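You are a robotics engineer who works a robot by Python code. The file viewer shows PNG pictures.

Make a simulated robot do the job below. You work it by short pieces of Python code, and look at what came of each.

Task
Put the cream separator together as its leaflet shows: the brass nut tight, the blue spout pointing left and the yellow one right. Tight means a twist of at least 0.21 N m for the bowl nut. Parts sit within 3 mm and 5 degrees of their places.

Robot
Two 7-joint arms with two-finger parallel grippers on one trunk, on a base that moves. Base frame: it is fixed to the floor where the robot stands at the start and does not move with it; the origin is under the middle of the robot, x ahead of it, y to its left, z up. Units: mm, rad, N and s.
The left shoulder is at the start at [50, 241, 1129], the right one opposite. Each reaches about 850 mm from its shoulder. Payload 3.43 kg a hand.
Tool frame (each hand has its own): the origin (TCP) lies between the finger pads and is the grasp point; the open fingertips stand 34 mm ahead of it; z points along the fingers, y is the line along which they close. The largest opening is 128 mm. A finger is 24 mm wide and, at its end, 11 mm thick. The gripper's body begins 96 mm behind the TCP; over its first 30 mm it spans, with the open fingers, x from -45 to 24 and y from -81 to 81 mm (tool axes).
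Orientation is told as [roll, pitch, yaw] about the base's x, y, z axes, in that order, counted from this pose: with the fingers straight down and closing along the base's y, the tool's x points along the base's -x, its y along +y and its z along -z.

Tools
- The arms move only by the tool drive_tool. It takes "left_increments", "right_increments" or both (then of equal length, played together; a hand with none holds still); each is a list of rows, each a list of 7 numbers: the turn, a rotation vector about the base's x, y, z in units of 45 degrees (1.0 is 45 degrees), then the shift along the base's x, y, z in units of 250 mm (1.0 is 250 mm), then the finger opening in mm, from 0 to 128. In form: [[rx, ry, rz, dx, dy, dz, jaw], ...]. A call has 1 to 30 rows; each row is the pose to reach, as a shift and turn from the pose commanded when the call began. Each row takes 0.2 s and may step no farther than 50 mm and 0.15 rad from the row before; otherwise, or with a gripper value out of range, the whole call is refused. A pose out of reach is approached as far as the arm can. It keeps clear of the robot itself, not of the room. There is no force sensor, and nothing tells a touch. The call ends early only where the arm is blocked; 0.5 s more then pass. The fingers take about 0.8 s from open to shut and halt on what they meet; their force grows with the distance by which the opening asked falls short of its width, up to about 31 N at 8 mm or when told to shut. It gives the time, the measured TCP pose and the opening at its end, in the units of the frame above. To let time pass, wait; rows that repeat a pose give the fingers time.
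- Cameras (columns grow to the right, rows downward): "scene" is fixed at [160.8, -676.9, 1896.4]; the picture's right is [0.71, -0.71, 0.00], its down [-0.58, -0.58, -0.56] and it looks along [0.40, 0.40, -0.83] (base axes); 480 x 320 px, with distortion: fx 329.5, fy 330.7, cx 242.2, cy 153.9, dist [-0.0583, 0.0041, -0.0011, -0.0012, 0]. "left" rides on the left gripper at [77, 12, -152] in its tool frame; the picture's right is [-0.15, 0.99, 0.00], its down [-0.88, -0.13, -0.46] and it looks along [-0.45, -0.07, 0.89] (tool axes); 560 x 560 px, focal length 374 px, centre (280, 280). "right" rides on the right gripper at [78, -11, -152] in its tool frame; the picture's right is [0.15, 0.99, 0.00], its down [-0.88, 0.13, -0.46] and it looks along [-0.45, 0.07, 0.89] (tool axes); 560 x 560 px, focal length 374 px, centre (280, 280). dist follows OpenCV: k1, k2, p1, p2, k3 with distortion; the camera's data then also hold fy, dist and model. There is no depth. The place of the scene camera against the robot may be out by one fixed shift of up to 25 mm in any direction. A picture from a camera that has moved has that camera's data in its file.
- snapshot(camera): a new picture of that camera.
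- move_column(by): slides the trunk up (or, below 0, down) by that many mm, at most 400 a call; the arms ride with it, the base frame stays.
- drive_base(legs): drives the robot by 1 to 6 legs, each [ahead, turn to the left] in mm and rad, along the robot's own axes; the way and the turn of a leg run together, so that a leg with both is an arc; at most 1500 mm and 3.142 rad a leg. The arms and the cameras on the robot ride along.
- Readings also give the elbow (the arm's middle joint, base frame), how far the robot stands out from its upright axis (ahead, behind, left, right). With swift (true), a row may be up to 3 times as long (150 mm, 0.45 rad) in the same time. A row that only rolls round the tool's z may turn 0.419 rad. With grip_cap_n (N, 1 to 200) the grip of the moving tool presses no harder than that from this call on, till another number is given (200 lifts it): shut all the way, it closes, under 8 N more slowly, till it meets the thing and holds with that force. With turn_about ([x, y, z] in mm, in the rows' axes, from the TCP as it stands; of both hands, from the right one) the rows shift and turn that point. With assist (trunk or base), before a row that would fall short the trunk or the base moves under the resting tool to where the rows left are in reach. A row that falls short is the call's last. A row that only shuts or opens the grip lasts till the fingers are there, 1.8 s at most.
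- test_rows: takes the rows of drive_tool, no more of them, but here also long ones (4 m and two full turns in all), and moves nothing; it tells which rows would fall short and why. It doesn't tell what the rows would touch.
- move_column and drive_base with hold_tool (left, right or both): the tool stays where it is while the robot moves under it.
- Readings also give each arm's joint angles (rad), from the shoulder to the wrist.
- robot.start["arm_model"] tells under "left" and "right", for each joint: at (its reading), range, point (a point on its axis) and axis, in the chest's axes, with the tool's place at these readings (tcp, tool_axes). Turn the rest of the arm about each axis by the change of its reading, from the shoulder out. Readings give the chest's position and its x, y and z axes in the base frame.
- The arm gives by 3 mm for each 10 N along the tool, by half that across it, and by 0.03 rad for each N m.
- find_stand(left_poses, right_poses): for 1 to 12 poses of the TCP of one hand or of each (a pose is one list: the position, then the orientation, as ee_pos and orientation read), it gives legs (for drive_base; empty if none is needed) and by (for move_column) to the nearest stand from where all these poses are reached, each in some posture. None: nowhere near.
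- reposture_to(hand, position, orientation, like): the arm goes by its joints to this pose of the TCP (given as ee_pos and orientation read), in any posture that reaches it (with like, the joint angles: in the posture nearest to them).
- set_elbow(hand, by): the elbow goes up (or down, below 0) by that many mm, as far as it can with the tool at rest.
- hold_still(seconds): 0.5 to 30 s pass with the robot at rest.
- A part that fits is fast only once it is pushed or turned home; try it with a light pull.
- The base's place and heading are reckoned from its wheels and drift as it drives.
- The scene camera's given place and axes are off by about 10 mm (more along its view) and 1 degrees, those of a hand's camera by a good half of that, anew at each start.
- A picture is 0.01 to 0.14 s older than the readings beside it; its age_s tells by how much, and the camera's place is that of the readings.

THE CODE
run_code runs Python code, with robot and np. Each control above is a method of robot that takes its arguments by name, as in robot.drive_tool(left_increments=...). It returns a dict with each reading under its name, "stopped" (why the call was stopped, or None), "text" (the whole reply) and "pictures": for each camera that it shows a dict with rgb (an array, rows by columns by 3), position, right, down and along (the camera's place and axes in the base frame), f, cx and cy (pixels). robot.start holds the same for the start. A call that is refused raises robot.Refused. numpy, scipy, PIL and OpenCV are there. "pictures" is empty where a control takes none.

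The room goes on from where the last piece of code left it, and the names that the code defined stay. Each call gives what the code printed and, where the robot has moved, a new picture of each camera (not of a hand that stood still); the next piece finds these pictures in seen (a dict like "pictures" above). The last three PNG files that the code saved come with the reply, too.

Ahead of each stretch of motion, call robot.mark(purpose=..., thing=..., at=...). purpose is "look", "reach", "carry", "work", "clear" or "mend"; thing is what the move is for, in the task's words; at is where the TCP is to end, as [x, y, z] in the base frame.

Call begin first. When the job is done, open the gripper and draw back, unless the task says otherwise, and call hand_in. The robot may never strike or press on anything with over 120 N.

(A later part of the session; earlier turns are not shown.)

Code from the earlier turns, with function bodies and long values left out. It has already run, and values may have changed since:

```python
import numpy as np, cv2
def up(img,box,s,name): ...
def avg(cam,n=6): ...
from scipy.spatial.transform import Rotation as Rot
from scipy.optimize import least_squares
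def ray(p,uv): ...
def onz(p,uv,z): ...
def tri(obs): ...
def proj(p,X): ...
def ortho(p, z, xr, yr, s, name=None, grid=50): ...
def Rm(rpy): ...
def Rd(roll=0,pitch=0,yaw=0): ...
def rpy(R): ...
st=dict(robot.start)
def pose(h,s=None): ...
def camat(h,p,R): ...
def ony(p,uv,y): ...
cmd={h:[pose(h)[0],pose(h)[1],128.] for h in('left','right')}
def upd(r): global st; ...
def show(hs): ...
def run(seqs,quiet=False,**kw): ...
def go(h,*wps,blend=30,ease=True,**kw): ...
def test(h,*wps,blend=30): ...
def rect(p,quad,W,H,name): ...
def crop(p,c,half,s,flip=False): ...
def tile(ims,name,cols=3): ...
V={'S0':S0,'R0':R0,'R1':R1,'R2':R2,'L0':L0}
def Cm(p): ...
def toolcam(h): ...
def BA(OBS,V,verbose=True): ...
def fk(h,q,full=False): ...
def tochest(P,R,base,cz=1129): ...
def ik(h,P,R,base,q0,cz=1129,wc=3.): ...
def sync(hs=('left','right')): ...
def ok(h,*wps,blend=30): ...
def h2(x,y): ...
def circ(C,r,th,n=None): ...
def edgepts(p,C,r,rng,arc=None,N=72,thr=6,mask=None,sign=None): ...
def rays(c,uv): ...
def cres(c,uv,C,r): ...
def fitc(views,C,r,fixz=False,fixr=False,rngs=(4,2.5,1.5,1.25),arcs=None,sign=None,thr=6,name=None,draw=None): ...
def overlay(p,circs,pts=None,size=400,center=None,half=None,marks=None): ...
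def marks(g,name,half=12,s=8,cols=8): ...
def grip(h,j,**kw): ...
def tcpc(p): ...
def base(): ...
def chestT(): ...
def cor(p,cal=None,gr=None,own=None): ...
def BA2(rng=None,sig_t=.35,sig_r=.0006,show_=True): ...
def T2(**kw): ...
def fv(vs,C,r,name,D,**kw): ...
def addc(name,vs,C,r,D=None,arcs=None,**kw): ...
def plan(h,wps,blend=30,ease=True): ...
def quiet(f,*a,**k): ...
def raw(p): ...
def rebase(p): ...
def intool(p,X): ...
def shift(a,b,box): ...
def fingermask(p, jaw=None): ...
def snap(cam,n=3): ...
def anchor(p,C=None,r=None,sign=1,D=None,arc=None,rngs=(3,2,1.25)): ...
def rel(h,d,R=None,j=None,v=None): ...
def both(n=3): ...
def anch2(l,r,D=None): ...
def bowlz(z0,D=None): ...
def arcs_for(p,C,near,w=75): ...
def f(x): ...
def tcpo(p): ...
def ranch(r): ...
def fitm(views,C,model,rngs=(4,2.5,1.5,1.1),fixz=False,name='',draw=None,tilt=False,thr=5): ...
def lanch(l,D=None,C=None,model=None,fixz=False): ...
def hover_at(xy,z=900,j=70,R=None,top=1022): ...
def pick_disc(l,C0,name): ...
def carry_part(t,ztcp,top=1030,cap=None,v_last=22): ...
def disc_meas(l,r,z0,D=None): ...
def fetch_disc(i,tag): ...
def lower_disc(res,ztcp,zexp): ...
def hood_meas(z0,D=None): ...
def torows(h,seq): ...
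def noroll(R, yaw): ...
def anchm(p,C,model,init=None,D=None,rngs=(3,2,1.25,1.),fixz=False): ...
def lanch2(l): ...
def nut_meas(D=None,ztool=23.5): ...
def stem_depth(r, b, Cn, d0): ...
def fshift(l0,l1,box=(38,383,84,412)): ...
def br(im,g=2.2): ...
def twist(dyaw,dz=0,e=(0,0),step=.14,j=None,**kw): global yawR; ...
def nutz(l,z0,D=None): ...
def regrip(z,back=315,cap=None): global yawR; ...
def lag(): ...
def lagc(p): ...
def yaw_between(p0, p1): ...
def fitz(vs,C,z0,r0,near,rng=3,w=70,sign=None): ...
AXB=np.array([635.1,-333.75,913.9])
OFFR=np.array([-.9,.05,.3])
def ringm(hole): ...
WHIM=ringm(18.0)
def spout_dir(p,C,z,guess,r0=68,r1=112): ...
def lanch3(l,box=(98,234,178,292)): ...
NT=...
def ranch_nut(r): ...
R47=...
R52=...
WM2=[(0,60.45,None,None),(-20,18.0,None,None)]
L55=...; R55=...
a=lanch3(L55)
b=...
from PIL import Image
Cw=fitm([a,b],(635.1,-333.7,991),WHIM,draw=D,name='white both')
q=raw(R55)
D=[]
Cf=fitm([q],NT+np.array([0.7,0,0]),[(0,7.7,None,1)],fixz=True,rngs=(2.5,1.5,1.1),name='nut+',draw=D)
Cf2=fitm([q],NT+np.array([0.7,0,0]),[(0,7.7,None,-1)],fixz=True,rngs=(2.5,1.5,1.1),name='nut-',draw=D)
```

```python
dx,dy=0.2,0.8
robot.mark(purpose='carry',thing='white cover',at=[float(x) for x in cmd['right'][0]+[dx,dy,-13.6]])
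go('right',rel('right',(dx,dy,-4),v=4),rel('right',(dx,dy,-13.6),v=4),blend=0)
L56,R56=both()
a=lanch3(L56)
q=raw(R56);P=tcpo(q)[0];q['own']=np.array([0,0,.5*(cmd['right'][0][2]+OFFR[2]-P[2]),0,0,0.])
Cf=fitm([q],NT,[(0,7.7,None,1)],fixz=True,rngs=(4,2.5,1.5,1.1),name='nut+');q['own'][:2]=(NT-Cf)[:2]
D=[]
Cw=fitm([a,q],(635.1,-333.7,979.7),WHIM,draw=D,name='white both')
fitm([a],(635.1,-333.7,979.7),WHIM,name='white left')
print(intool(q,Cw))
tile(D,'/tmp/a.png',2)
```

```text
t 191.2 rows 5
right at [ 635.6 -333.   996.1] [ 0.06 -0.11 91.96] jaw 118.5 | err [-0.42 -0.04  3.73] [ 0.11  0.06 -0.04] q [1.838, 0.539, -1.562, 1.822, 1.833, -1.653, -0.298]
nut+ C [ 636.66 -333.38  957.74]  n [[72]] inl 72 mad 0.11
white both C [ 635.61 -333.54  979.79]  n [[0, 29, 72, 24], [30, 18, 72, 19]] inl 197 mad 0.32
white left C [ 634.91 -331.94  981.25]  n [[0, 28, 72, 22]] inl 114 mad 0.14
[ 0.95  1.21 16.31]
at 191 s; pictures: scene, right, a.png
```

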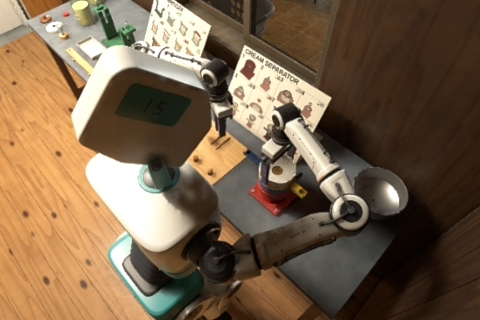

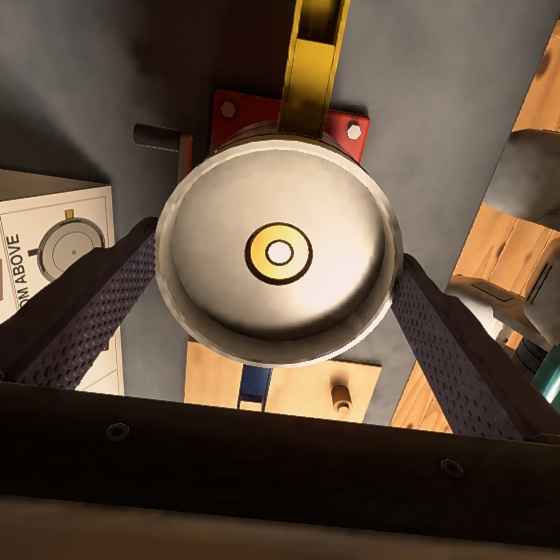

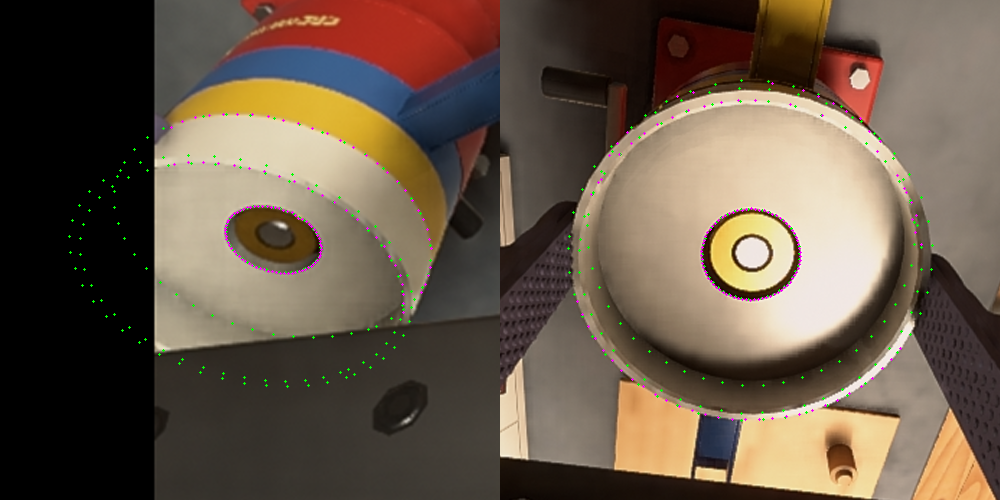

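```python
print(V.keys() if isinstance(V,dict) else len(V))
TK=np.array([877.8,-612.5,880.])
names=[n for n in list(globals()) if len(n)<=4 and n[0] in 'RLS' and n[1:].isdigit() and isinstance(globals()[n],dict) and 'rgb' in globals()[n]]
vis=[]
for n in names:
    p=globals()[n];c=cor(p)
    d=TK-c['position']
    if d@c['along']<=0: continue
    uv=proj(c,circ(TK,95,np.linspace(0,6.28,24)))
    H,W=p['rgb'].shape[:2]
    ins=((uv[:,0]>0)&(uv[:,0]<W)&(uv[:,1]>0)&(uv[:,1]<(H if H==320 else 400))).mean()
    if ins>0.3: vis.append(n);print(n,round(ins,2),np.round(c['position']),round(np.linalg.norm(d)))
```

```text
dict_keys(['S0', 'R0', 'R1', 'R2', 'L0', 'R3', 'R4', 'R5', 'R7', 'R8', 'R9', 'L1', 'L2', 'L5', 'R11', 'L9', 'L3', 'R26', 'L26', 'R29', 'R30', 'R34', 'R38', 'R37', 'L12'])
S0 1.0 [ 154. -670. 1895.] 1248
R1 0.71 [ 422. -250. 1251.] 690
S1 1.0 [ 157. -675. 1895.] 1247
R2 0.62 [ 468. -200. 1231.] 679
S2 1.0 [ 157. -675. 1895.] 1247
S3 1.0 [ 157. -676. 1895.] 1247
S4 1.0 [ 157. -676. 1895.] 1247
R9 0.46 [ 522. -593. 1177.] 464
S5 1.0 [ 157. -675. 1895.] 1247
R10 0.46 [ 523. -593. 1177.] 463
R11 0.46 [ 523. -593. 1176.] 463
R12 0.46 [ 523. -593. 1176.] 463
R13 0.46 [ 524. -593. 1178.] 463
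R14 0.46 [ 524. -594. 1178.] 463
R15 0.46 [ 524. -594. 1178.] 463
R16 0.46 [ 524. -594. 1178.] 463
R17 0.46 [ 524. -594. 1177.] 463
R18 0.46 [ 524. -594. 1178.] 463
R19 0.46 [ 524. -594. 1178.] 463
R20 0.46 [ 524. -594. 1178.] 463
R21 0.46 [ 524. -594. 1178.] 463
R22 0.46 [ 524. -594. 1178.] 463
R23 0.46 [ 524. -594. 1178.] 463
R24 0.46 [ 524. -594. 1178.] 463
R25 0.46 [ 524. -594. 1178.] 463
at 191 s; pictures: none, as the robot has not moved
```

```python
S6=snap('scene')
ims=[]
for p in (S6,V['R1'],V['R2'],V['R9'],R47,R52):
    ims.append(overlay(p,[(TK,95),(TK+[0,0,-44],92)],size=500))
tile(ims,'/tmp/a.png',3)
Image.fromarray(np.hstack([V['R2']['rgb'],V['R9']['rgb']])).save('/tmp/b.png')
```

```text
at 191 s; pictures: a.png, b.png
```

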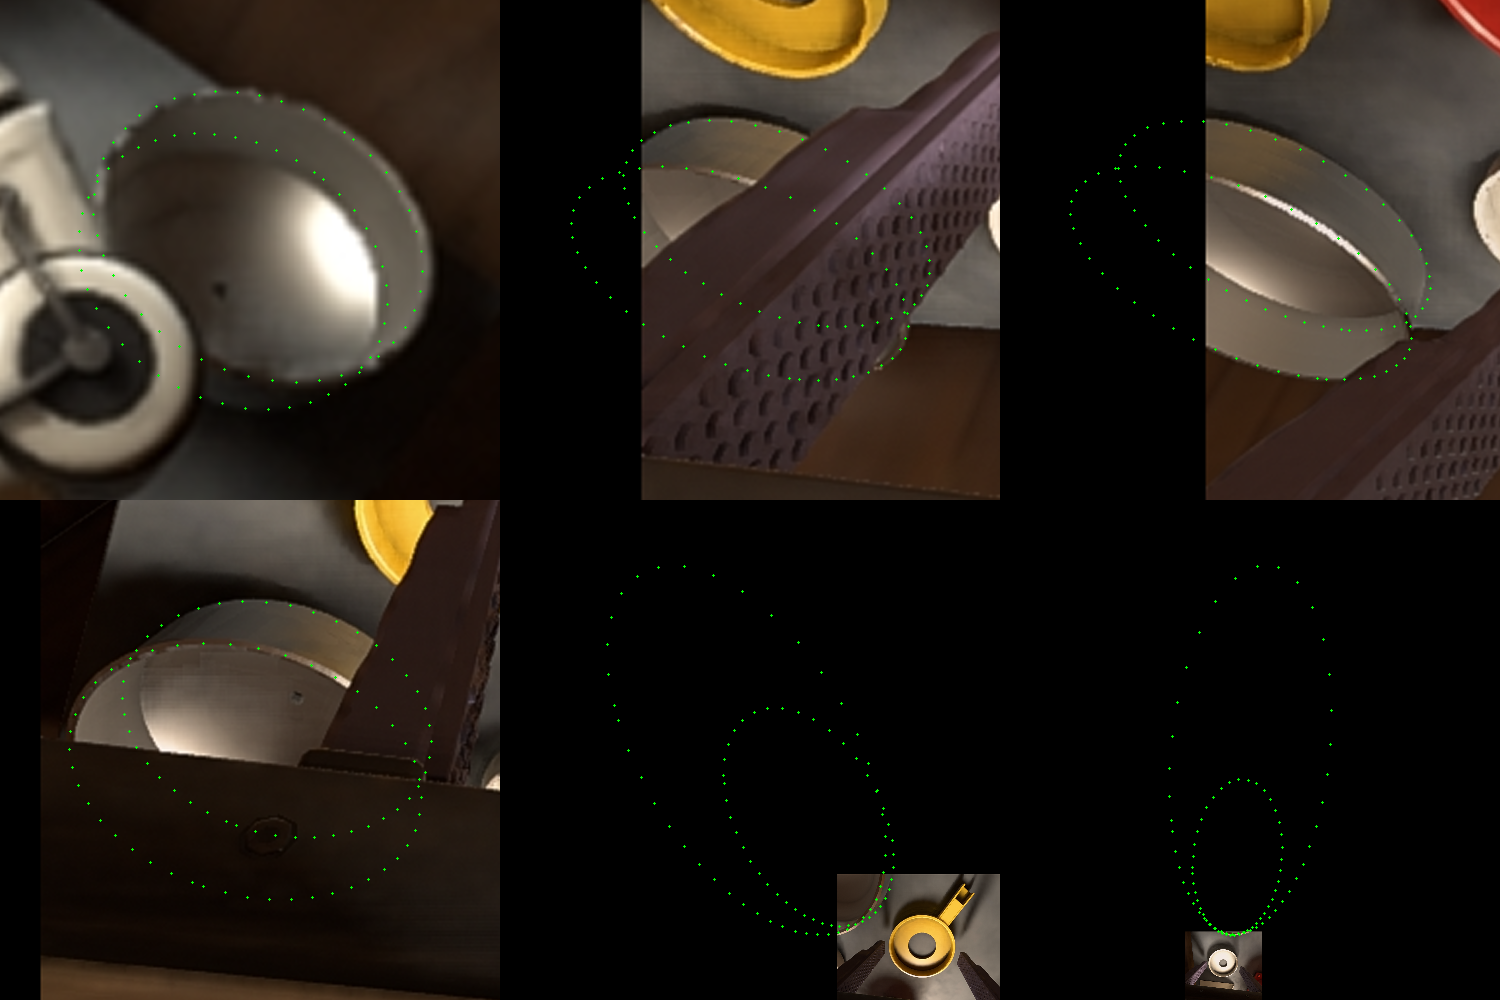

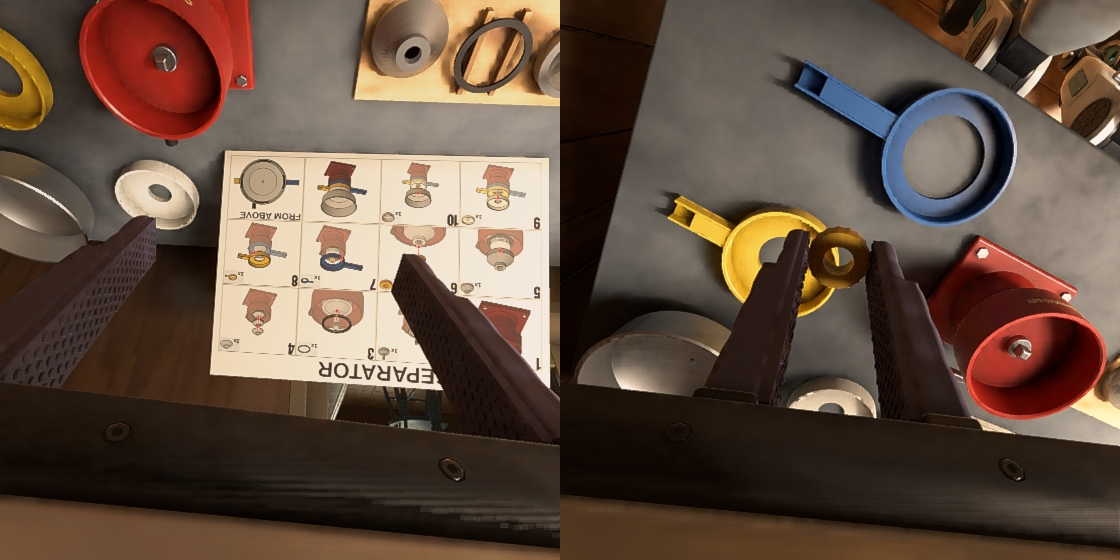

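```python
l=snap('left',6)
ims=[crop(l,(425,345),55,7,flip=True)]
for n in names:
    pass
ims.append(crop(V['R2'],(345,190),55,7,flip=True))
tile(ims,'/tmp/a.png',2)
ims=[crop(l,(408,386),14,27.5,flip=True),crop(V['R2'],(388,217),14,27.5,flip=True)]
tile(ims,'/tmp/b.png',2)
```

```text
at 191 s; pictures: a.png, b.png
```

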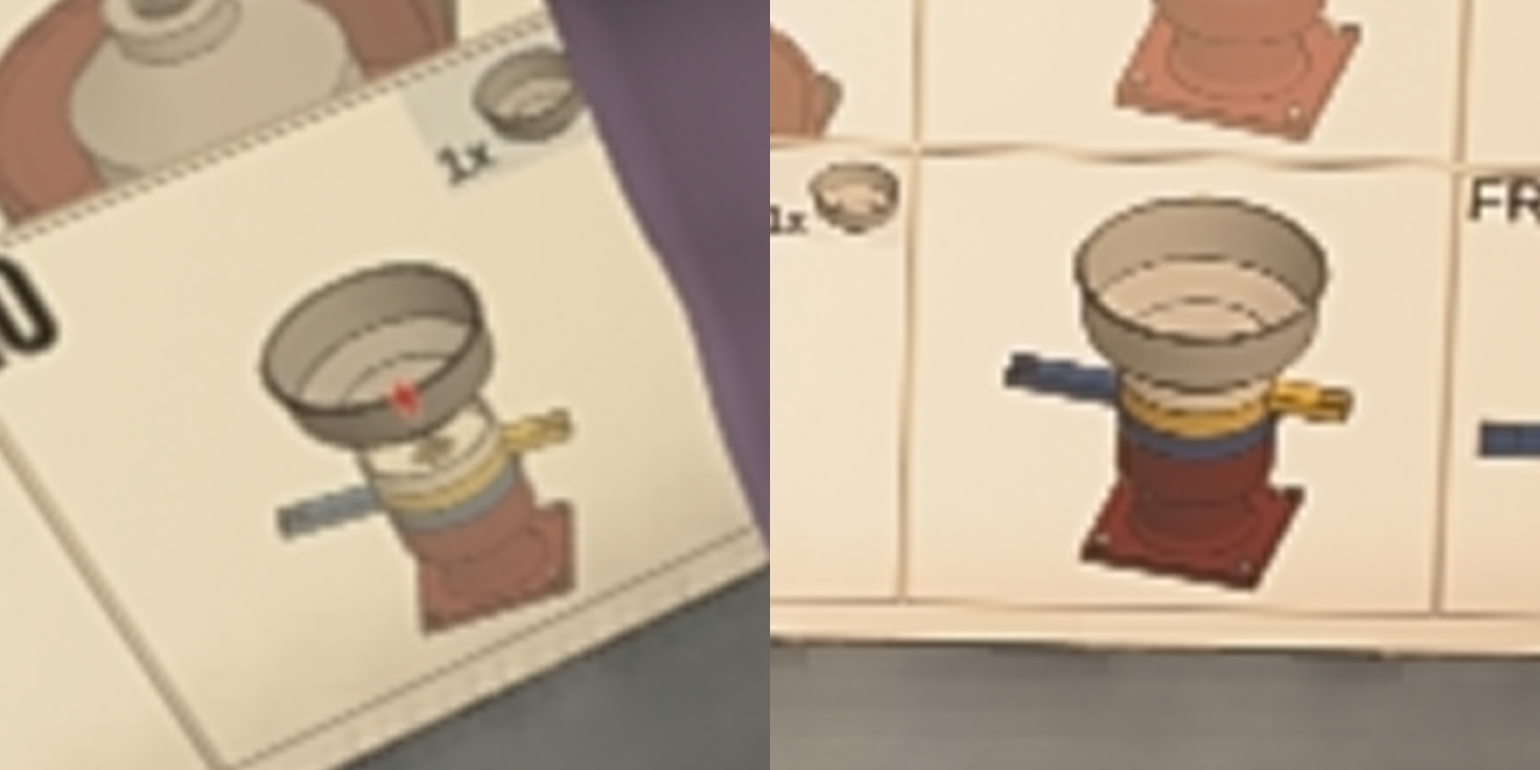

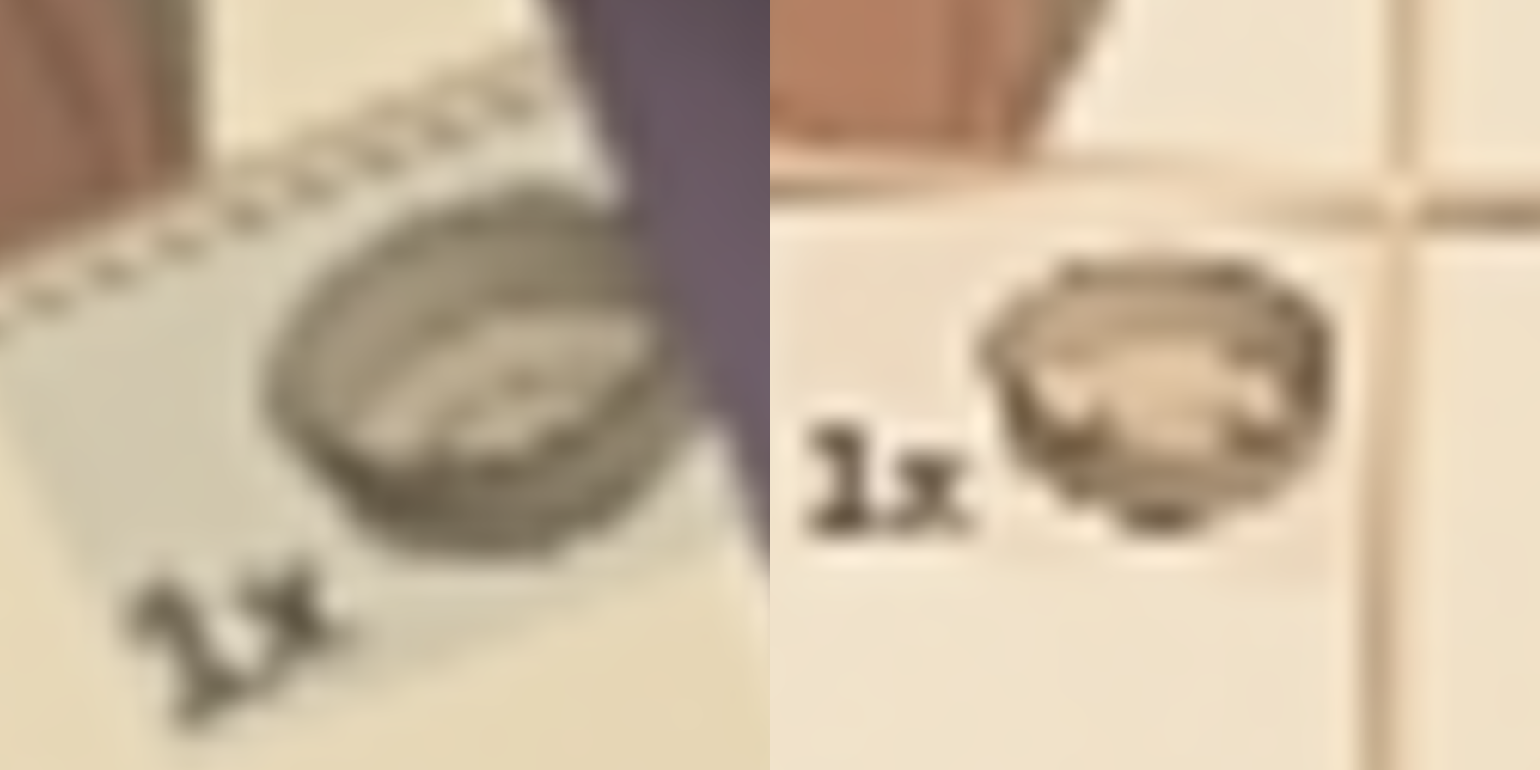

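```python
R78=Rd(0,0,78)
ty=R78[:,1]
G=TK+93.3*ty-OFFR
print(G,ty)
hov=np.array([G[0],G[1],940.])
wps=[((636,-333,1045),None,128,30),((745,-525,1020),Rd(0,0,82),60,45),(hov,R78,44,35)]
good=ok('right',*wps,((G[0],G[1],874),R78,44,20))
if good:
    robot.mark(purpose='clear',thing='white cover',at=[636,-333,1045])
    go('right',rel('right',(0,0,2.5),j=128))
    print(st['right'] if 'right' in st else '')
```

```text
[ 787.44 -593.15  879.7 ] [-0.98  0.21  0.  ]
TEST: every row is in reach
t 191.9 rows 1
right at [ 636.2 -333.   995.1] [ 0.06 -0.11 91.96] jaw 128.2 | err [ 0.18 -0.04  0.23] [ 0.11  0.06 -0.04] q [1.838, 0.541, -1.562, 1.822, 1.831, -1.653, -0.3]
at 192 s; pictures: scene, right
```

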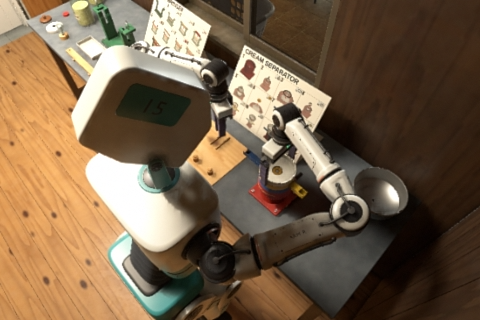

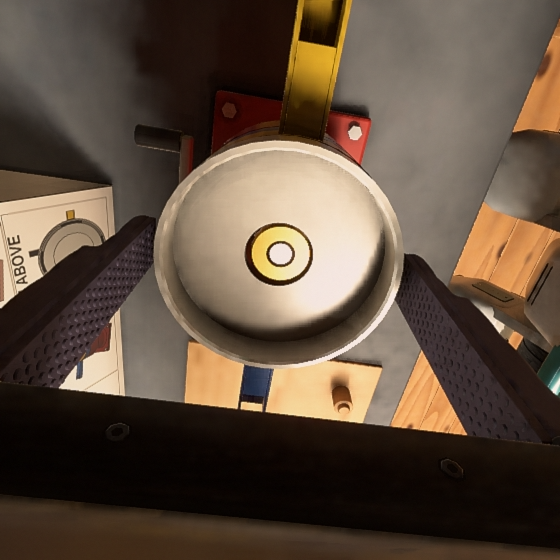

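```python
L57,R57=both()
robot.mark(purpose='reach',thing='steel tank',at=[float(G[0]),float(G[1]),874.])
go('right',*wps)
L58,R58=both()
D=[]
q=raw(R58)
Ct,rt,E=fitc([q],TK,95,fixz=True,draw=D,name='tank rim')
D.append(overlay(q,[(TK,95),(TK,91.5),(TK+[0,0,-44],91.5),(TK+[0,0,-73],3)],size=400))
tile(D,'/tmp/a.png',2)
Image.fromarray(np.hstack([L58['rgb'],R58['rgb']])).save('/tmp/b.png')
```

```text
t 194.7 rows 11
right at [ 787.5 -593.3  940.2] [-0.06 -0.29 78.09] jaw 43.5 | err [ 0.06 -0.15  0.2 ] [ 0.27 -0.12  0.09] q [1.696, 0.81, -1.635, 1.175, 1.642, -1.625, -0.99]
tank rim C [ 879.32 -612.23  880.  ] r 95.32 n [38] inl 37 mad 0.10
at 195 s; pictures: scene, right, a.png, b.png
```

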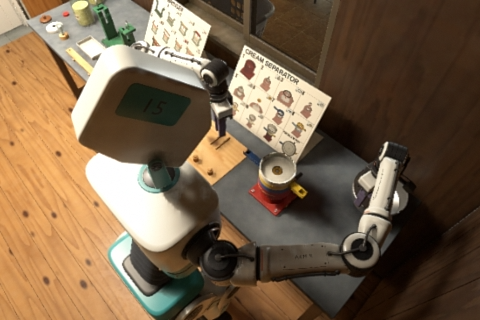

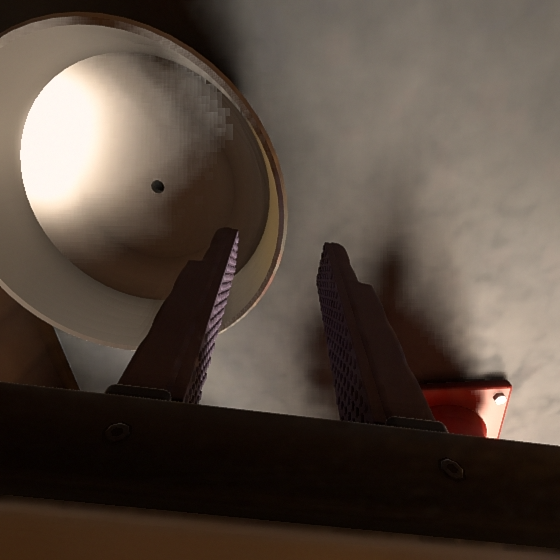

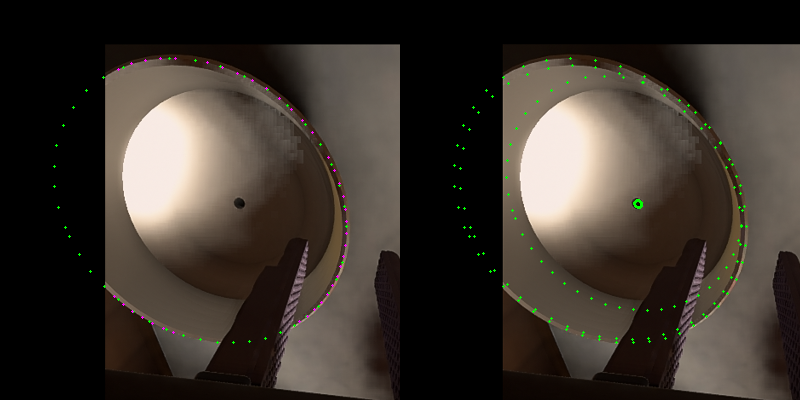

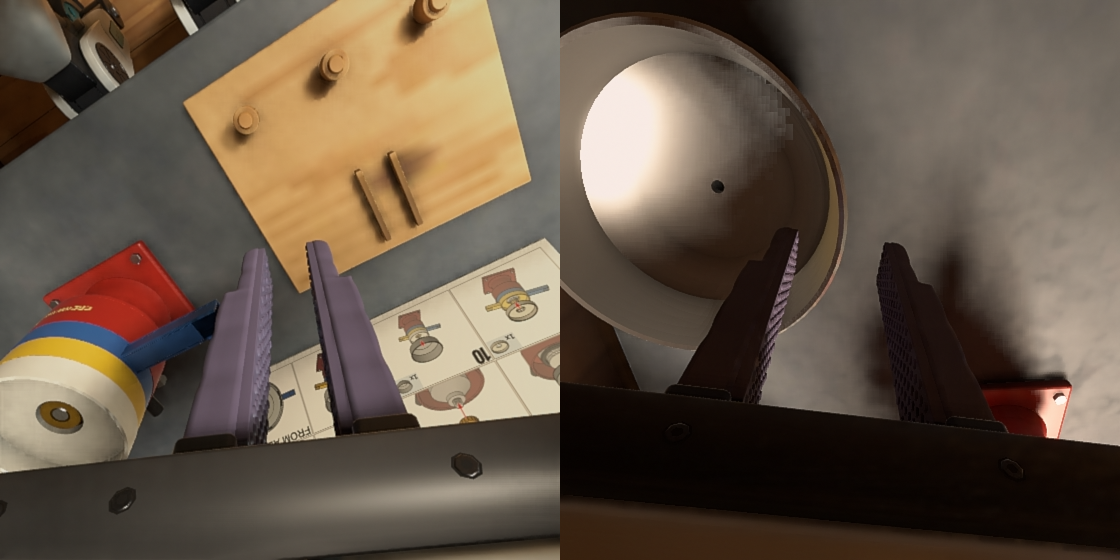

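```python
q=raw(R58)
print(tcpo(q)[0],cmd['right'][0]+OFFR)
D=[]
Ct,rt,E=fitc([q,V['R9'],V['R2']],TK,95,draw=D,name='rim 3 views')
Ci,ri,E=fitc([q],Ct,92.3,fixz=True,rngs=(1.5,1.2,1),name='inner rim',draw=D)
# crease: on the axis, find z and r
c=cor(q)
uvs=np.array([[21,160],[28,110],[55,70],[100,53],[35,215],[70,265],[120,293],[155,299],[268,200],[150,57]],float)
for z in (836,832,828,824,820):
    P=np.array([onz(c,uv,z) for uv in uvs])
    A=np.c_[2*P[:,:2],np.ones(len(P))];s=np.linalg.lstsq(A,(P[:,:2]**2).sum(1),rcond=None)[0]
    print(z,s[:2],np.sqrt(s[2]+s[0]**2+s[1]**2))
for z in (812,809,806,803): print(z,onz(c,(157.3,186.5),z))
tile(D,'/tmp/a.png',2)
Image.fromarray(np.clip(crop(R58,(150,180),170,3).astype(float)*1.6,0,255).astype(np.uint8)).save('/tmp/b.png')
```

```text
[ 787.52 -593.25  938.25] [ 786.54 -593.1   940.3 ]
rim 3 views C [ 879.7  -612.01  879.16] r 95.68 n [38, 15, 29] inl 58 mad 0.21
inner rim C [ 879.07 -612.28  879.16] r 92.18 n [38] inl 38 mad 0.07
836 [ 877.15 -614.01] 82.67987856308302
832 [ 878.69 -613.09] 83.99745667087929
828 [ 880.23 -612.17] 85.31503477867017
824 [ 881.78 -611.25] 86.63261288646225
820 [ 883.32 -610.33] 87.9501909942552
812 [ 876.8  -613.72  812.  ]
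809 [ 877.85 -613.08  809.  ]
806 [ 878.9  -612.45  806.  ]
803 [ 879.95 -611.82  803.  ]
at 195 s; pictures: a.png, b.png
```

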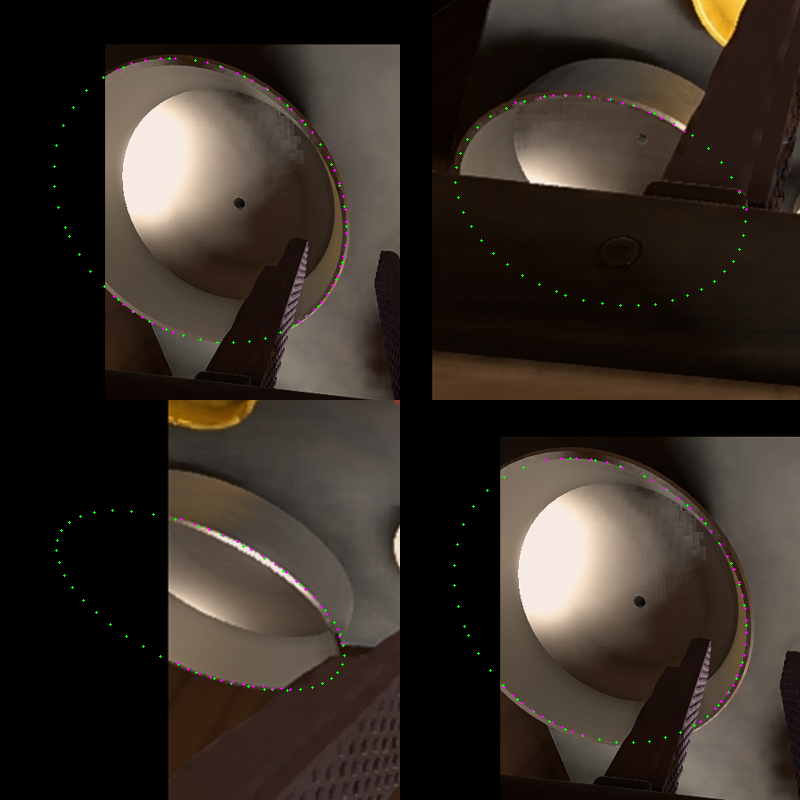

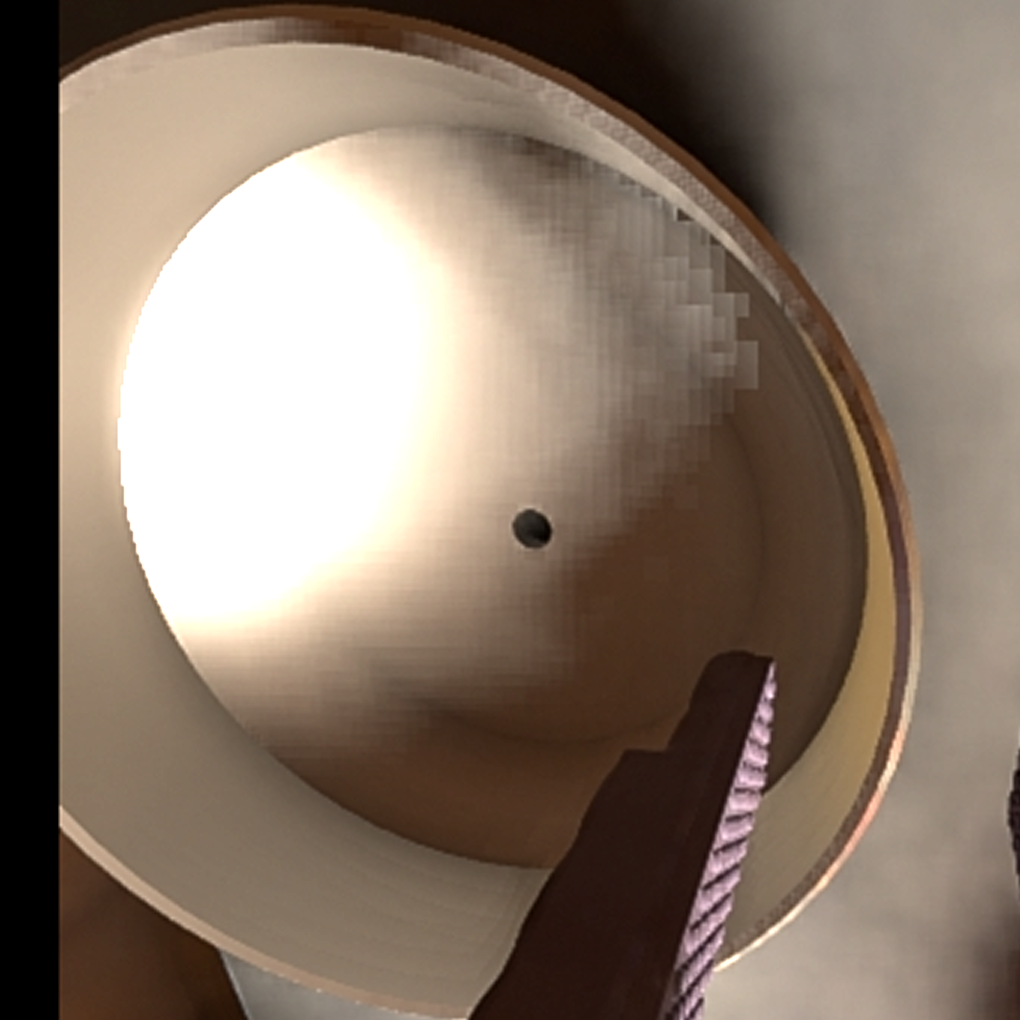

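```python
def gam(im,g=0.6): return (255*(im/255.)**g).astype(np.uint8)
ims=[gam(crop(V['R9'],(90,350),90,5)),gam(crop(V['R2'],(45,205),90,5))]
tile(ims,'/tmp/a.png',2)
ims=[]
for n in names:
    if n[0]!='R': continue
    p=globals()[n];c=cor(p)
    pts=circ(TK,95,np.linspace(0,6.28,60))
    okm=(pts-c['position'])@c['along']>20
    uv=proj(c,pts)
    ins=((uv[:,0]>0)&(uv[:,0]<560)&(uv[:,1]>0)&(uv[:,1]<400)&okm).mean()
    if ins>0.03: print(n,round(ins,2),np.round(c['position']))
Image.fromarray(gam(np.hstack([R47['rgb'],R52['rgb']]))).save('/tmp/b.png')
```

```text
R1 0.72 [ 422. -250. 1251.]
R2 0.58 [ 468. -200. 1231.]
R9 0.47 [ 522. -593. 1177.]
R10 0.47 [ 523. -593. 1177.]
R11 0.47 [ 523. -593. 1176.]
R12 0.47 [ 523. -593. 1176.]
R13 0.47 [ 524. -593. 1178.]
R14 0.47 [ 524. -594. 1178.]
R15 0.47 [ 524. -594. 1178.]
R16 0.47 [ 524. -594. 1178.]
R17 0.47 [ 524. -594. 1177.]
R18 0.47 [ 524. -594. 1178.]
R19 0.47 [ 524. -594. 1178.]
R20 0.47 [ 524. -594. 1178.]
R21 0.47 [ 524. -594. 1178.]
R22 0.47 [ 524. -594. 1178.]
R23 0.47 [ 524. -594. 1178.]
R24 0.47 [ 524. -594. 1178.]
R25 0.47 [ 524. -594. 1178.]
R31 0.05 [ 673. -263. 1137.]
R47 0.15 [ 737. -636. 1022.]
R48 0.12 [ 738. -635.  992.]
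R49 0.12 [ 738. -635.  992.]
R52 0.1 [ 881. -495. 1023.]
R54 0.03 [ 883. -496.  990.]
at 195 s; pictures: a.png, b.png
```

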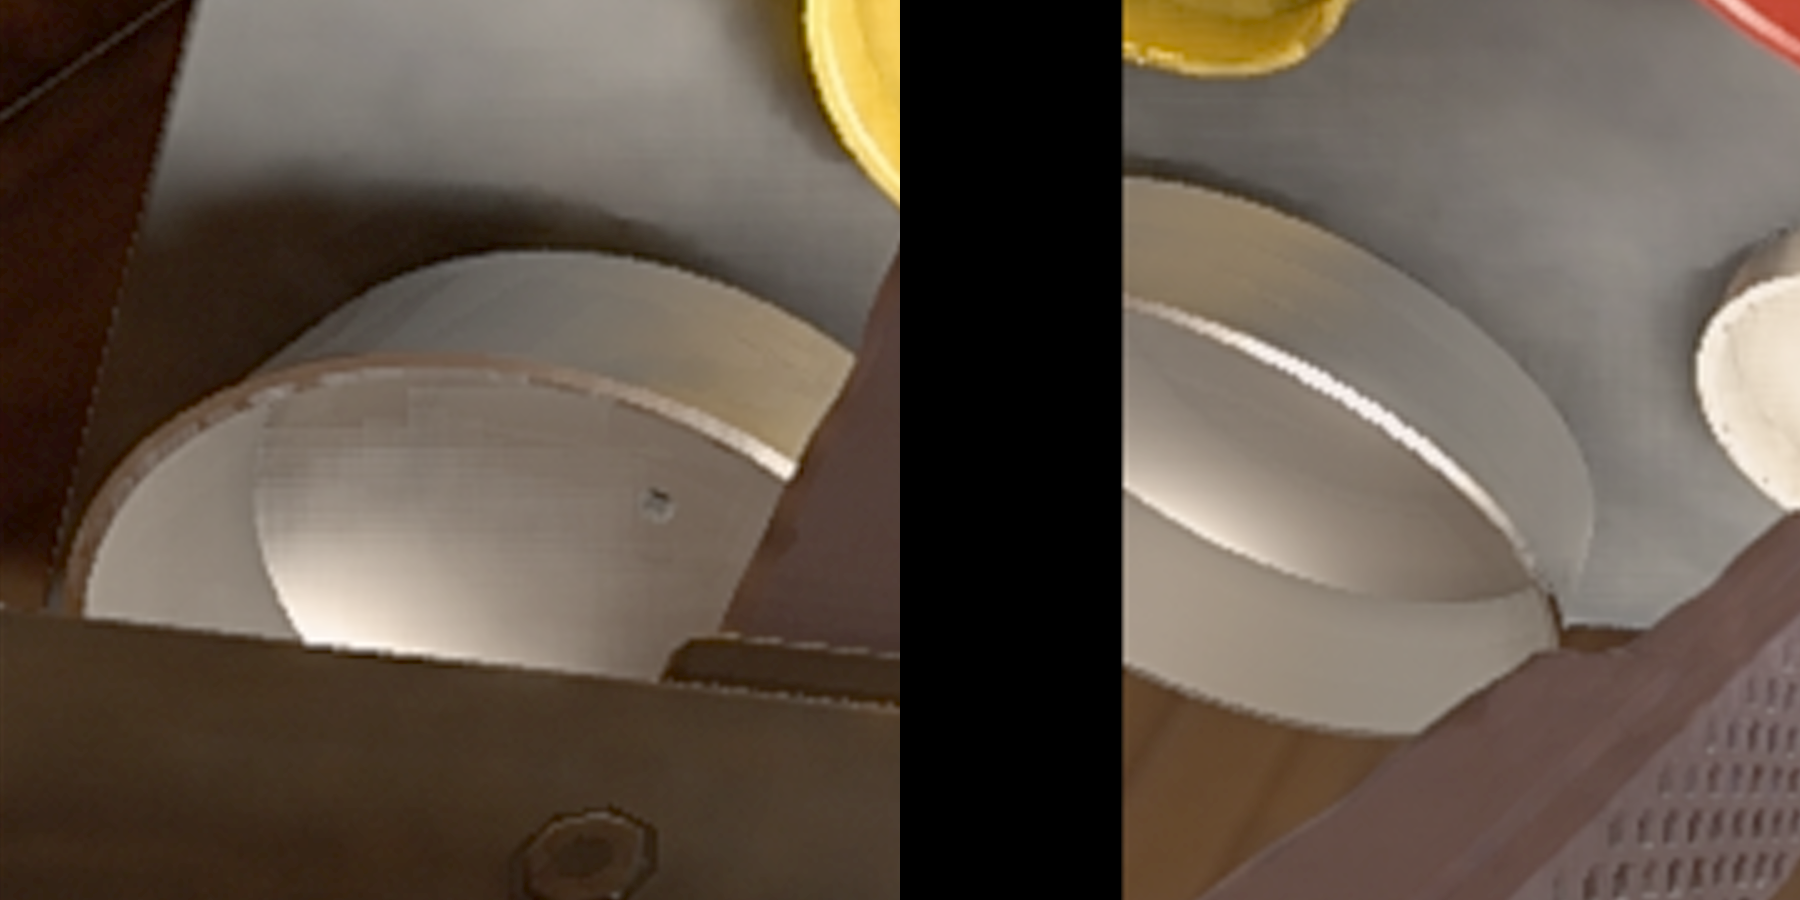

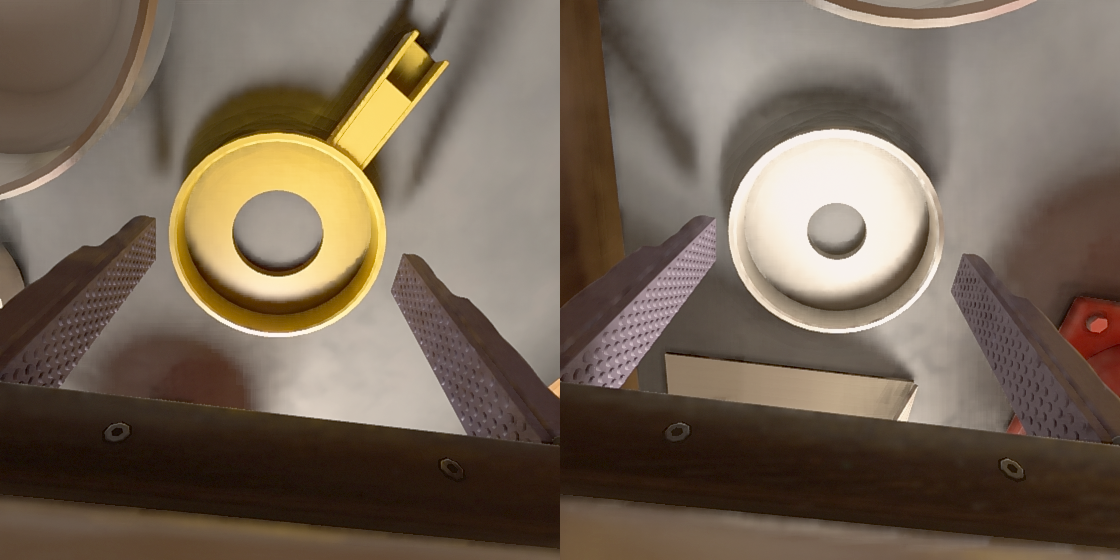

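```python
q58=raw(R58);q58['own']=np.array([-0.5,0,1.0,0,0,0])
D=[]
Ci,ri,E=fitc([q58,V['R9'],V['R2']],(878.6,-612.4,880),92.2,rngs=(1.5,1.2,1),name='inner rim',draw=D)
Cc,rc,E=fitc([q58,V['R9'],V['R2']],(878.6,-612.6,832),84.2,rngs=(3,2,1.2,1),name='inner crease',draw=D,thr=4)
arcs=[arcs_for(V['R9'],TK,True,80),arcs_for(V['R2'],TK,True,85)]
D2=[]
for z0,r0 in ((830,87.5),(836,92)):
    Co,ro,E=fitc([V['R9'],V['R2']],(878.6,-612.6,z0),r0,rngs=(3,2,1.2,1),name='outer crease',draw=D2,thr=4,arcs=arcs)
tile(D,'/tmp/a.png',3);tile(D2,'/tmp/b.png',2)
```

```text
inner rim C [ 878.35 -612.45  880.68] r 91.97 n [38, 17, 34] inl 68 mad 0.18
inner crease C [ 879.21 -612.2   827.84] r 85.61 n [59, 16, 41] inl 90 mad 0.20
outer crease C [ 875.03 -611.96  831.84] r 88.53 n [23, 26] inl 45 mad 0.12
outer crease C [ 875.03 -611.96  831.84] r 88.53 n [23, 26] inl 45 mad 0.12
at 195 s; pictures: a.png, b.png
```

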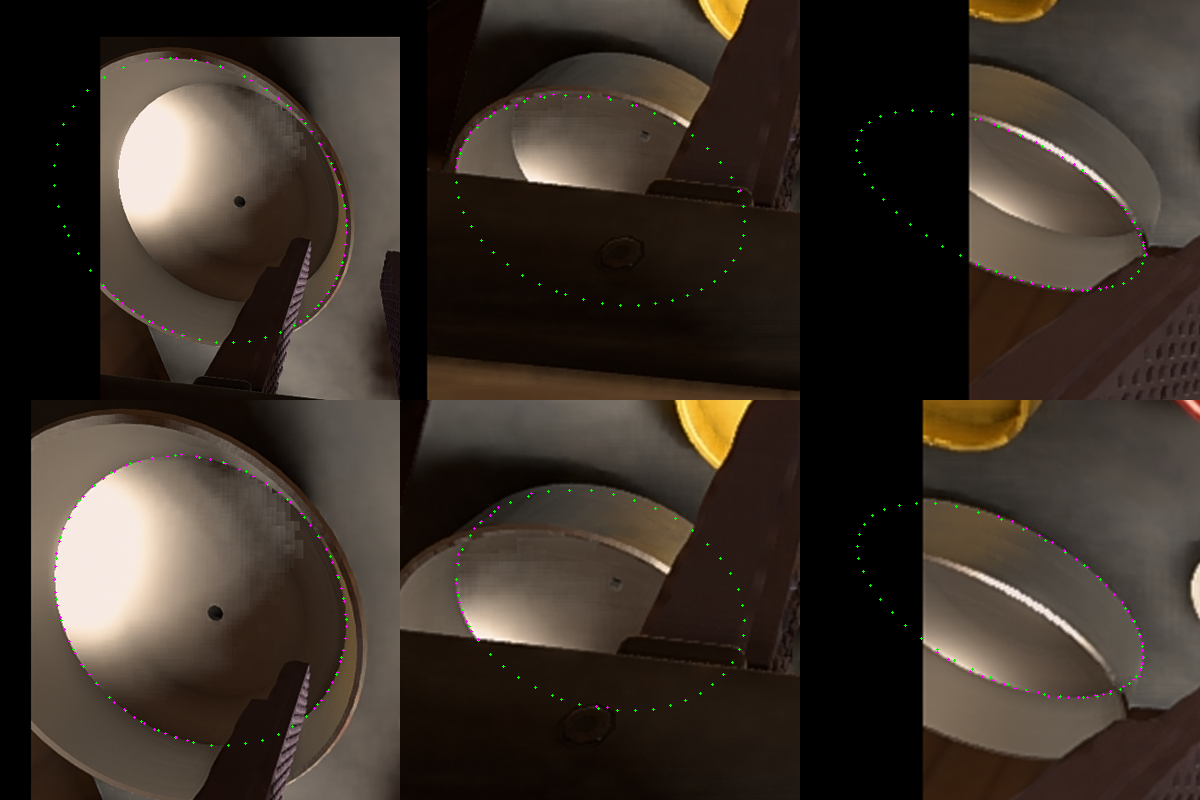

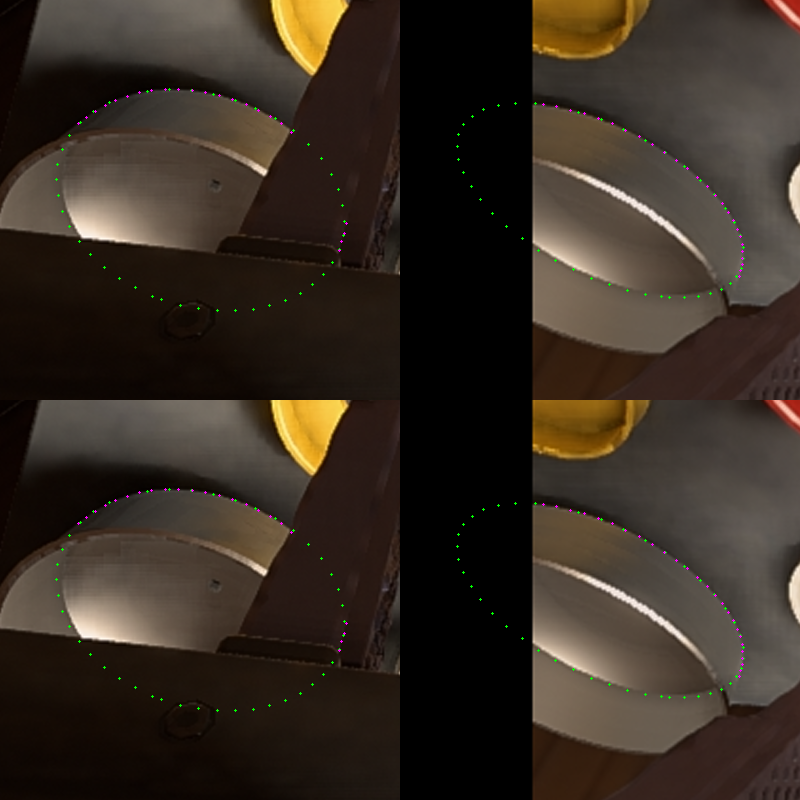

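```python
vs=[q58,V['R9'],V['R2']];cs=[cor(p) for p in vs]
ax=np.array([878.4,-612.4])
# circles: inner rim, inner crease, outer crease, outer rim
x=np.r_[ax,880.5,92.0,831.5,84.5,830,88.5,95.2]
def circs(x): return [(np.r_[x[:2],x[2]],x[3]),(np.r_[x[:2],x[4]],x[5]),(np.r_[x[:2],x[6]],x[7]),(np.r_[x[:2],x[2]],x[8])]
def A(p,near,w): return arcs_for(p,TK,near,w)
sel=[[None,A(vs[1],False,120),A(vs[2],False,100)],[None,A(vs[1],False,100),A(vs[2],False,70)],['x',A(vs[1],True,70),A(vs[2],True,80)],[A(vs[0],False,90),'x','x']]
for rng in (3,2,1.3,1.0):
    E=[[np.zeros((0,2)) if isinstance(s,str) else edgepts(p,C,r,rng if i in(1,2) else min(rng,1.3),s,sign=None,thr=4,mask=p.get('mask')) for p,s in zip(vs,ss)] for i,((C,r),ss) in enumerate(zip(circs(x),sel))]
    def f(x): return np.concatenate([cres(c,e,C,r) for (C,r),Es in zip(circs(x),E) for c,e in zip(cs,Es) if len(e)])
    s=least_squares(f,x,loss='cauchy',f_scale=.3);x=s.x
    print(x,[[len(e) for e in Es] for Es in E],np.median(abs(s.fun)))
print('inner slope',np.degrees(np.arctan2(x[3]-x[5],x[2]-x[4])),'outer',np.degrees(np.arctan2(x[8]-x[7],x[2]-x[6])))
D=[overlay(p,circs(x),pts=np.vstack([Es[i] for Es in E]),size=600) for i,p in enumerate(vs)]
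tile(D,'/tmp/a.png',3)
XT=x.copy()
```

```text
[ 878.   -612.76  881.53   91.6   830.76   84.61  830.03   89.43   95.7 ] [[38, 9, 15], [59, 15, 17], [0, 19, 25], [8, 0, 0]] 0.17633209647948503
[ 878.01 -612.76  881.51   91.6   830.77   84.61  829.81   89.27   95.78] [[38, 9, 13], [57, 16, 17], [0, 19, 25], [8, 0, 0]] 0.18774307777795776
[ 878.08 -612.72  881.36   91.67  830.59   84.67  830.08   89.58   95.85] [[38, 9, 13], [59, 14, 16], [0, 18, 22], [8, 0, 0]] 0.16670413247336843
[ 878.16 -612.68  881.23   91.74  830.41   84.74  830.37   89.92   95.9 ] [[38, 9, 14], [59, 14, 16], [0, 18, 19], [8, 0, 0]] 0.16748797251318245
inner slope 7.845325429501842 outer 6.713658010484937
at 195 s; pictures: a.png
```

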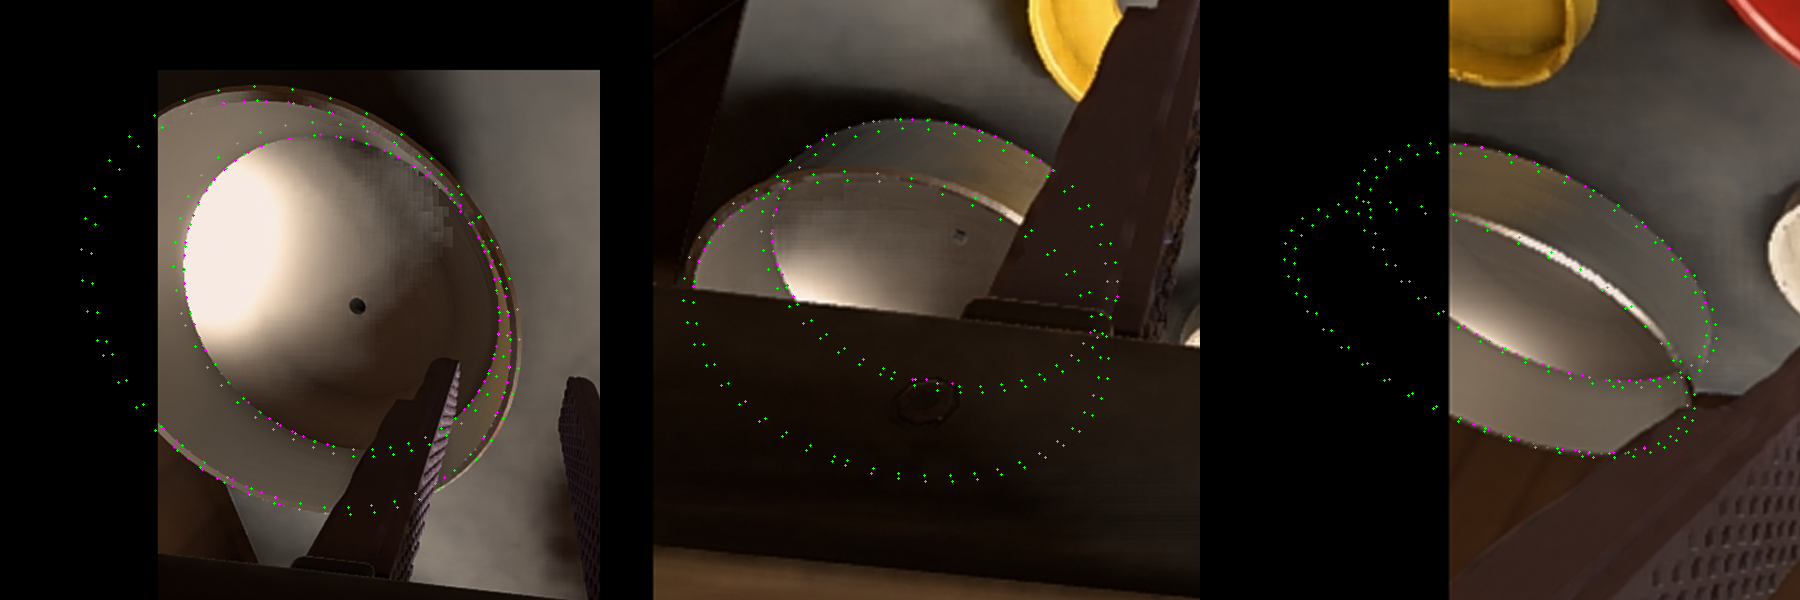

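```python
axl=np.cross([0,0,-1.],-ty);RL=Rot.from_rotvec(axl/np.linalg.norm(axl)*np.radians(8)).as_matrix()@R78
print(RL,rpy(RL))
TC=np.array([878.2,-612.6,0.])
Gp=TC+92.0*ty+[0,0,871.]-OFFR
w1=Gp-45*RL[:,2]
SET=np.array([AXB[0],AXB[1],0])+92.0*ty+[0,0,871+174.5]-OFFR
print(Gp,w1,SET)
carry=[(Gp+[-3,1,35],RL,0,15),((735,-545,1035),RL,0,35),((600,-380,1085),RL,0,40),(SET+[0,0,30],RL,0,25),(SET+[0,0,-4],RL,0,20)]
ok('right',(w1,RL,36,20),(Gp,RL,30,15),*carry)
```

```text
[[-0.21 -0.97  0.14]
 [-0.98  0.21 -0.03]
 [-0.   -0.14 -0.99]] [-0.14  0.    1.36]
[ 789.11 -593.52  870.7 ] [ 782.98 -592.22  915.26] [ 546.01 -314.67 1045.2 ]
TEST: every row is in reach
at 195 s; pictures: scene
```

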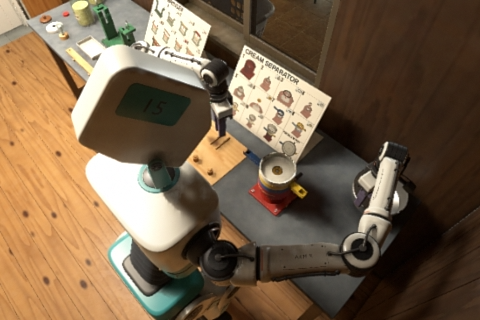

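```python
robot.mark(purpose='reach',thing='steel tank',at=[float(v) for v in Gp])
go('right',(w1,RL,36,15),(Gp,RL,28,15),blend=8)
R59=snap('right',3)
q=raw(R59)
TKM=[(0,91.7,None,None),(-50.8,84.7,None,None),(-74.5,4.2,None,None)]
D=[]
C=fitm([q],(878.2,-612.6,881.3),TKM[:2],draw=D,name='tank',rngs=(3,2,1.3,1))
print('in tool',intool(q,C), 'wall at tool z=0:',intool(q,C+92.2*ty+[0,0,-10.3]))
D.append(overlay(q,[(C+[0,0,m[0]],m[1]) for m in TKM],size=500,center=(140,200),half=200))
tile(D,'/tmp/a.png',2)
```

```text
t 196.1 rows 6
right at [ 788.9 -593.2  871.4] [-8.02 -0.17 77.98] jaw 27.8 | err [-0.21  0.32  0.7 ] [ 0.16 -0.06 -0.02] q [1.609, 0.902, -1.7, 1.37, 1.527, -1.368, -0.873]
tank C [ 878.06 -612.17  882.06]  n [[15, 23]] inl 25 mad 0.37
in tool [  0.77 -90.44   0.51] wall at tool z=0: [ 0.71  2.3  -2.24]
at 196 s; pictures: scene, right, a.png
```

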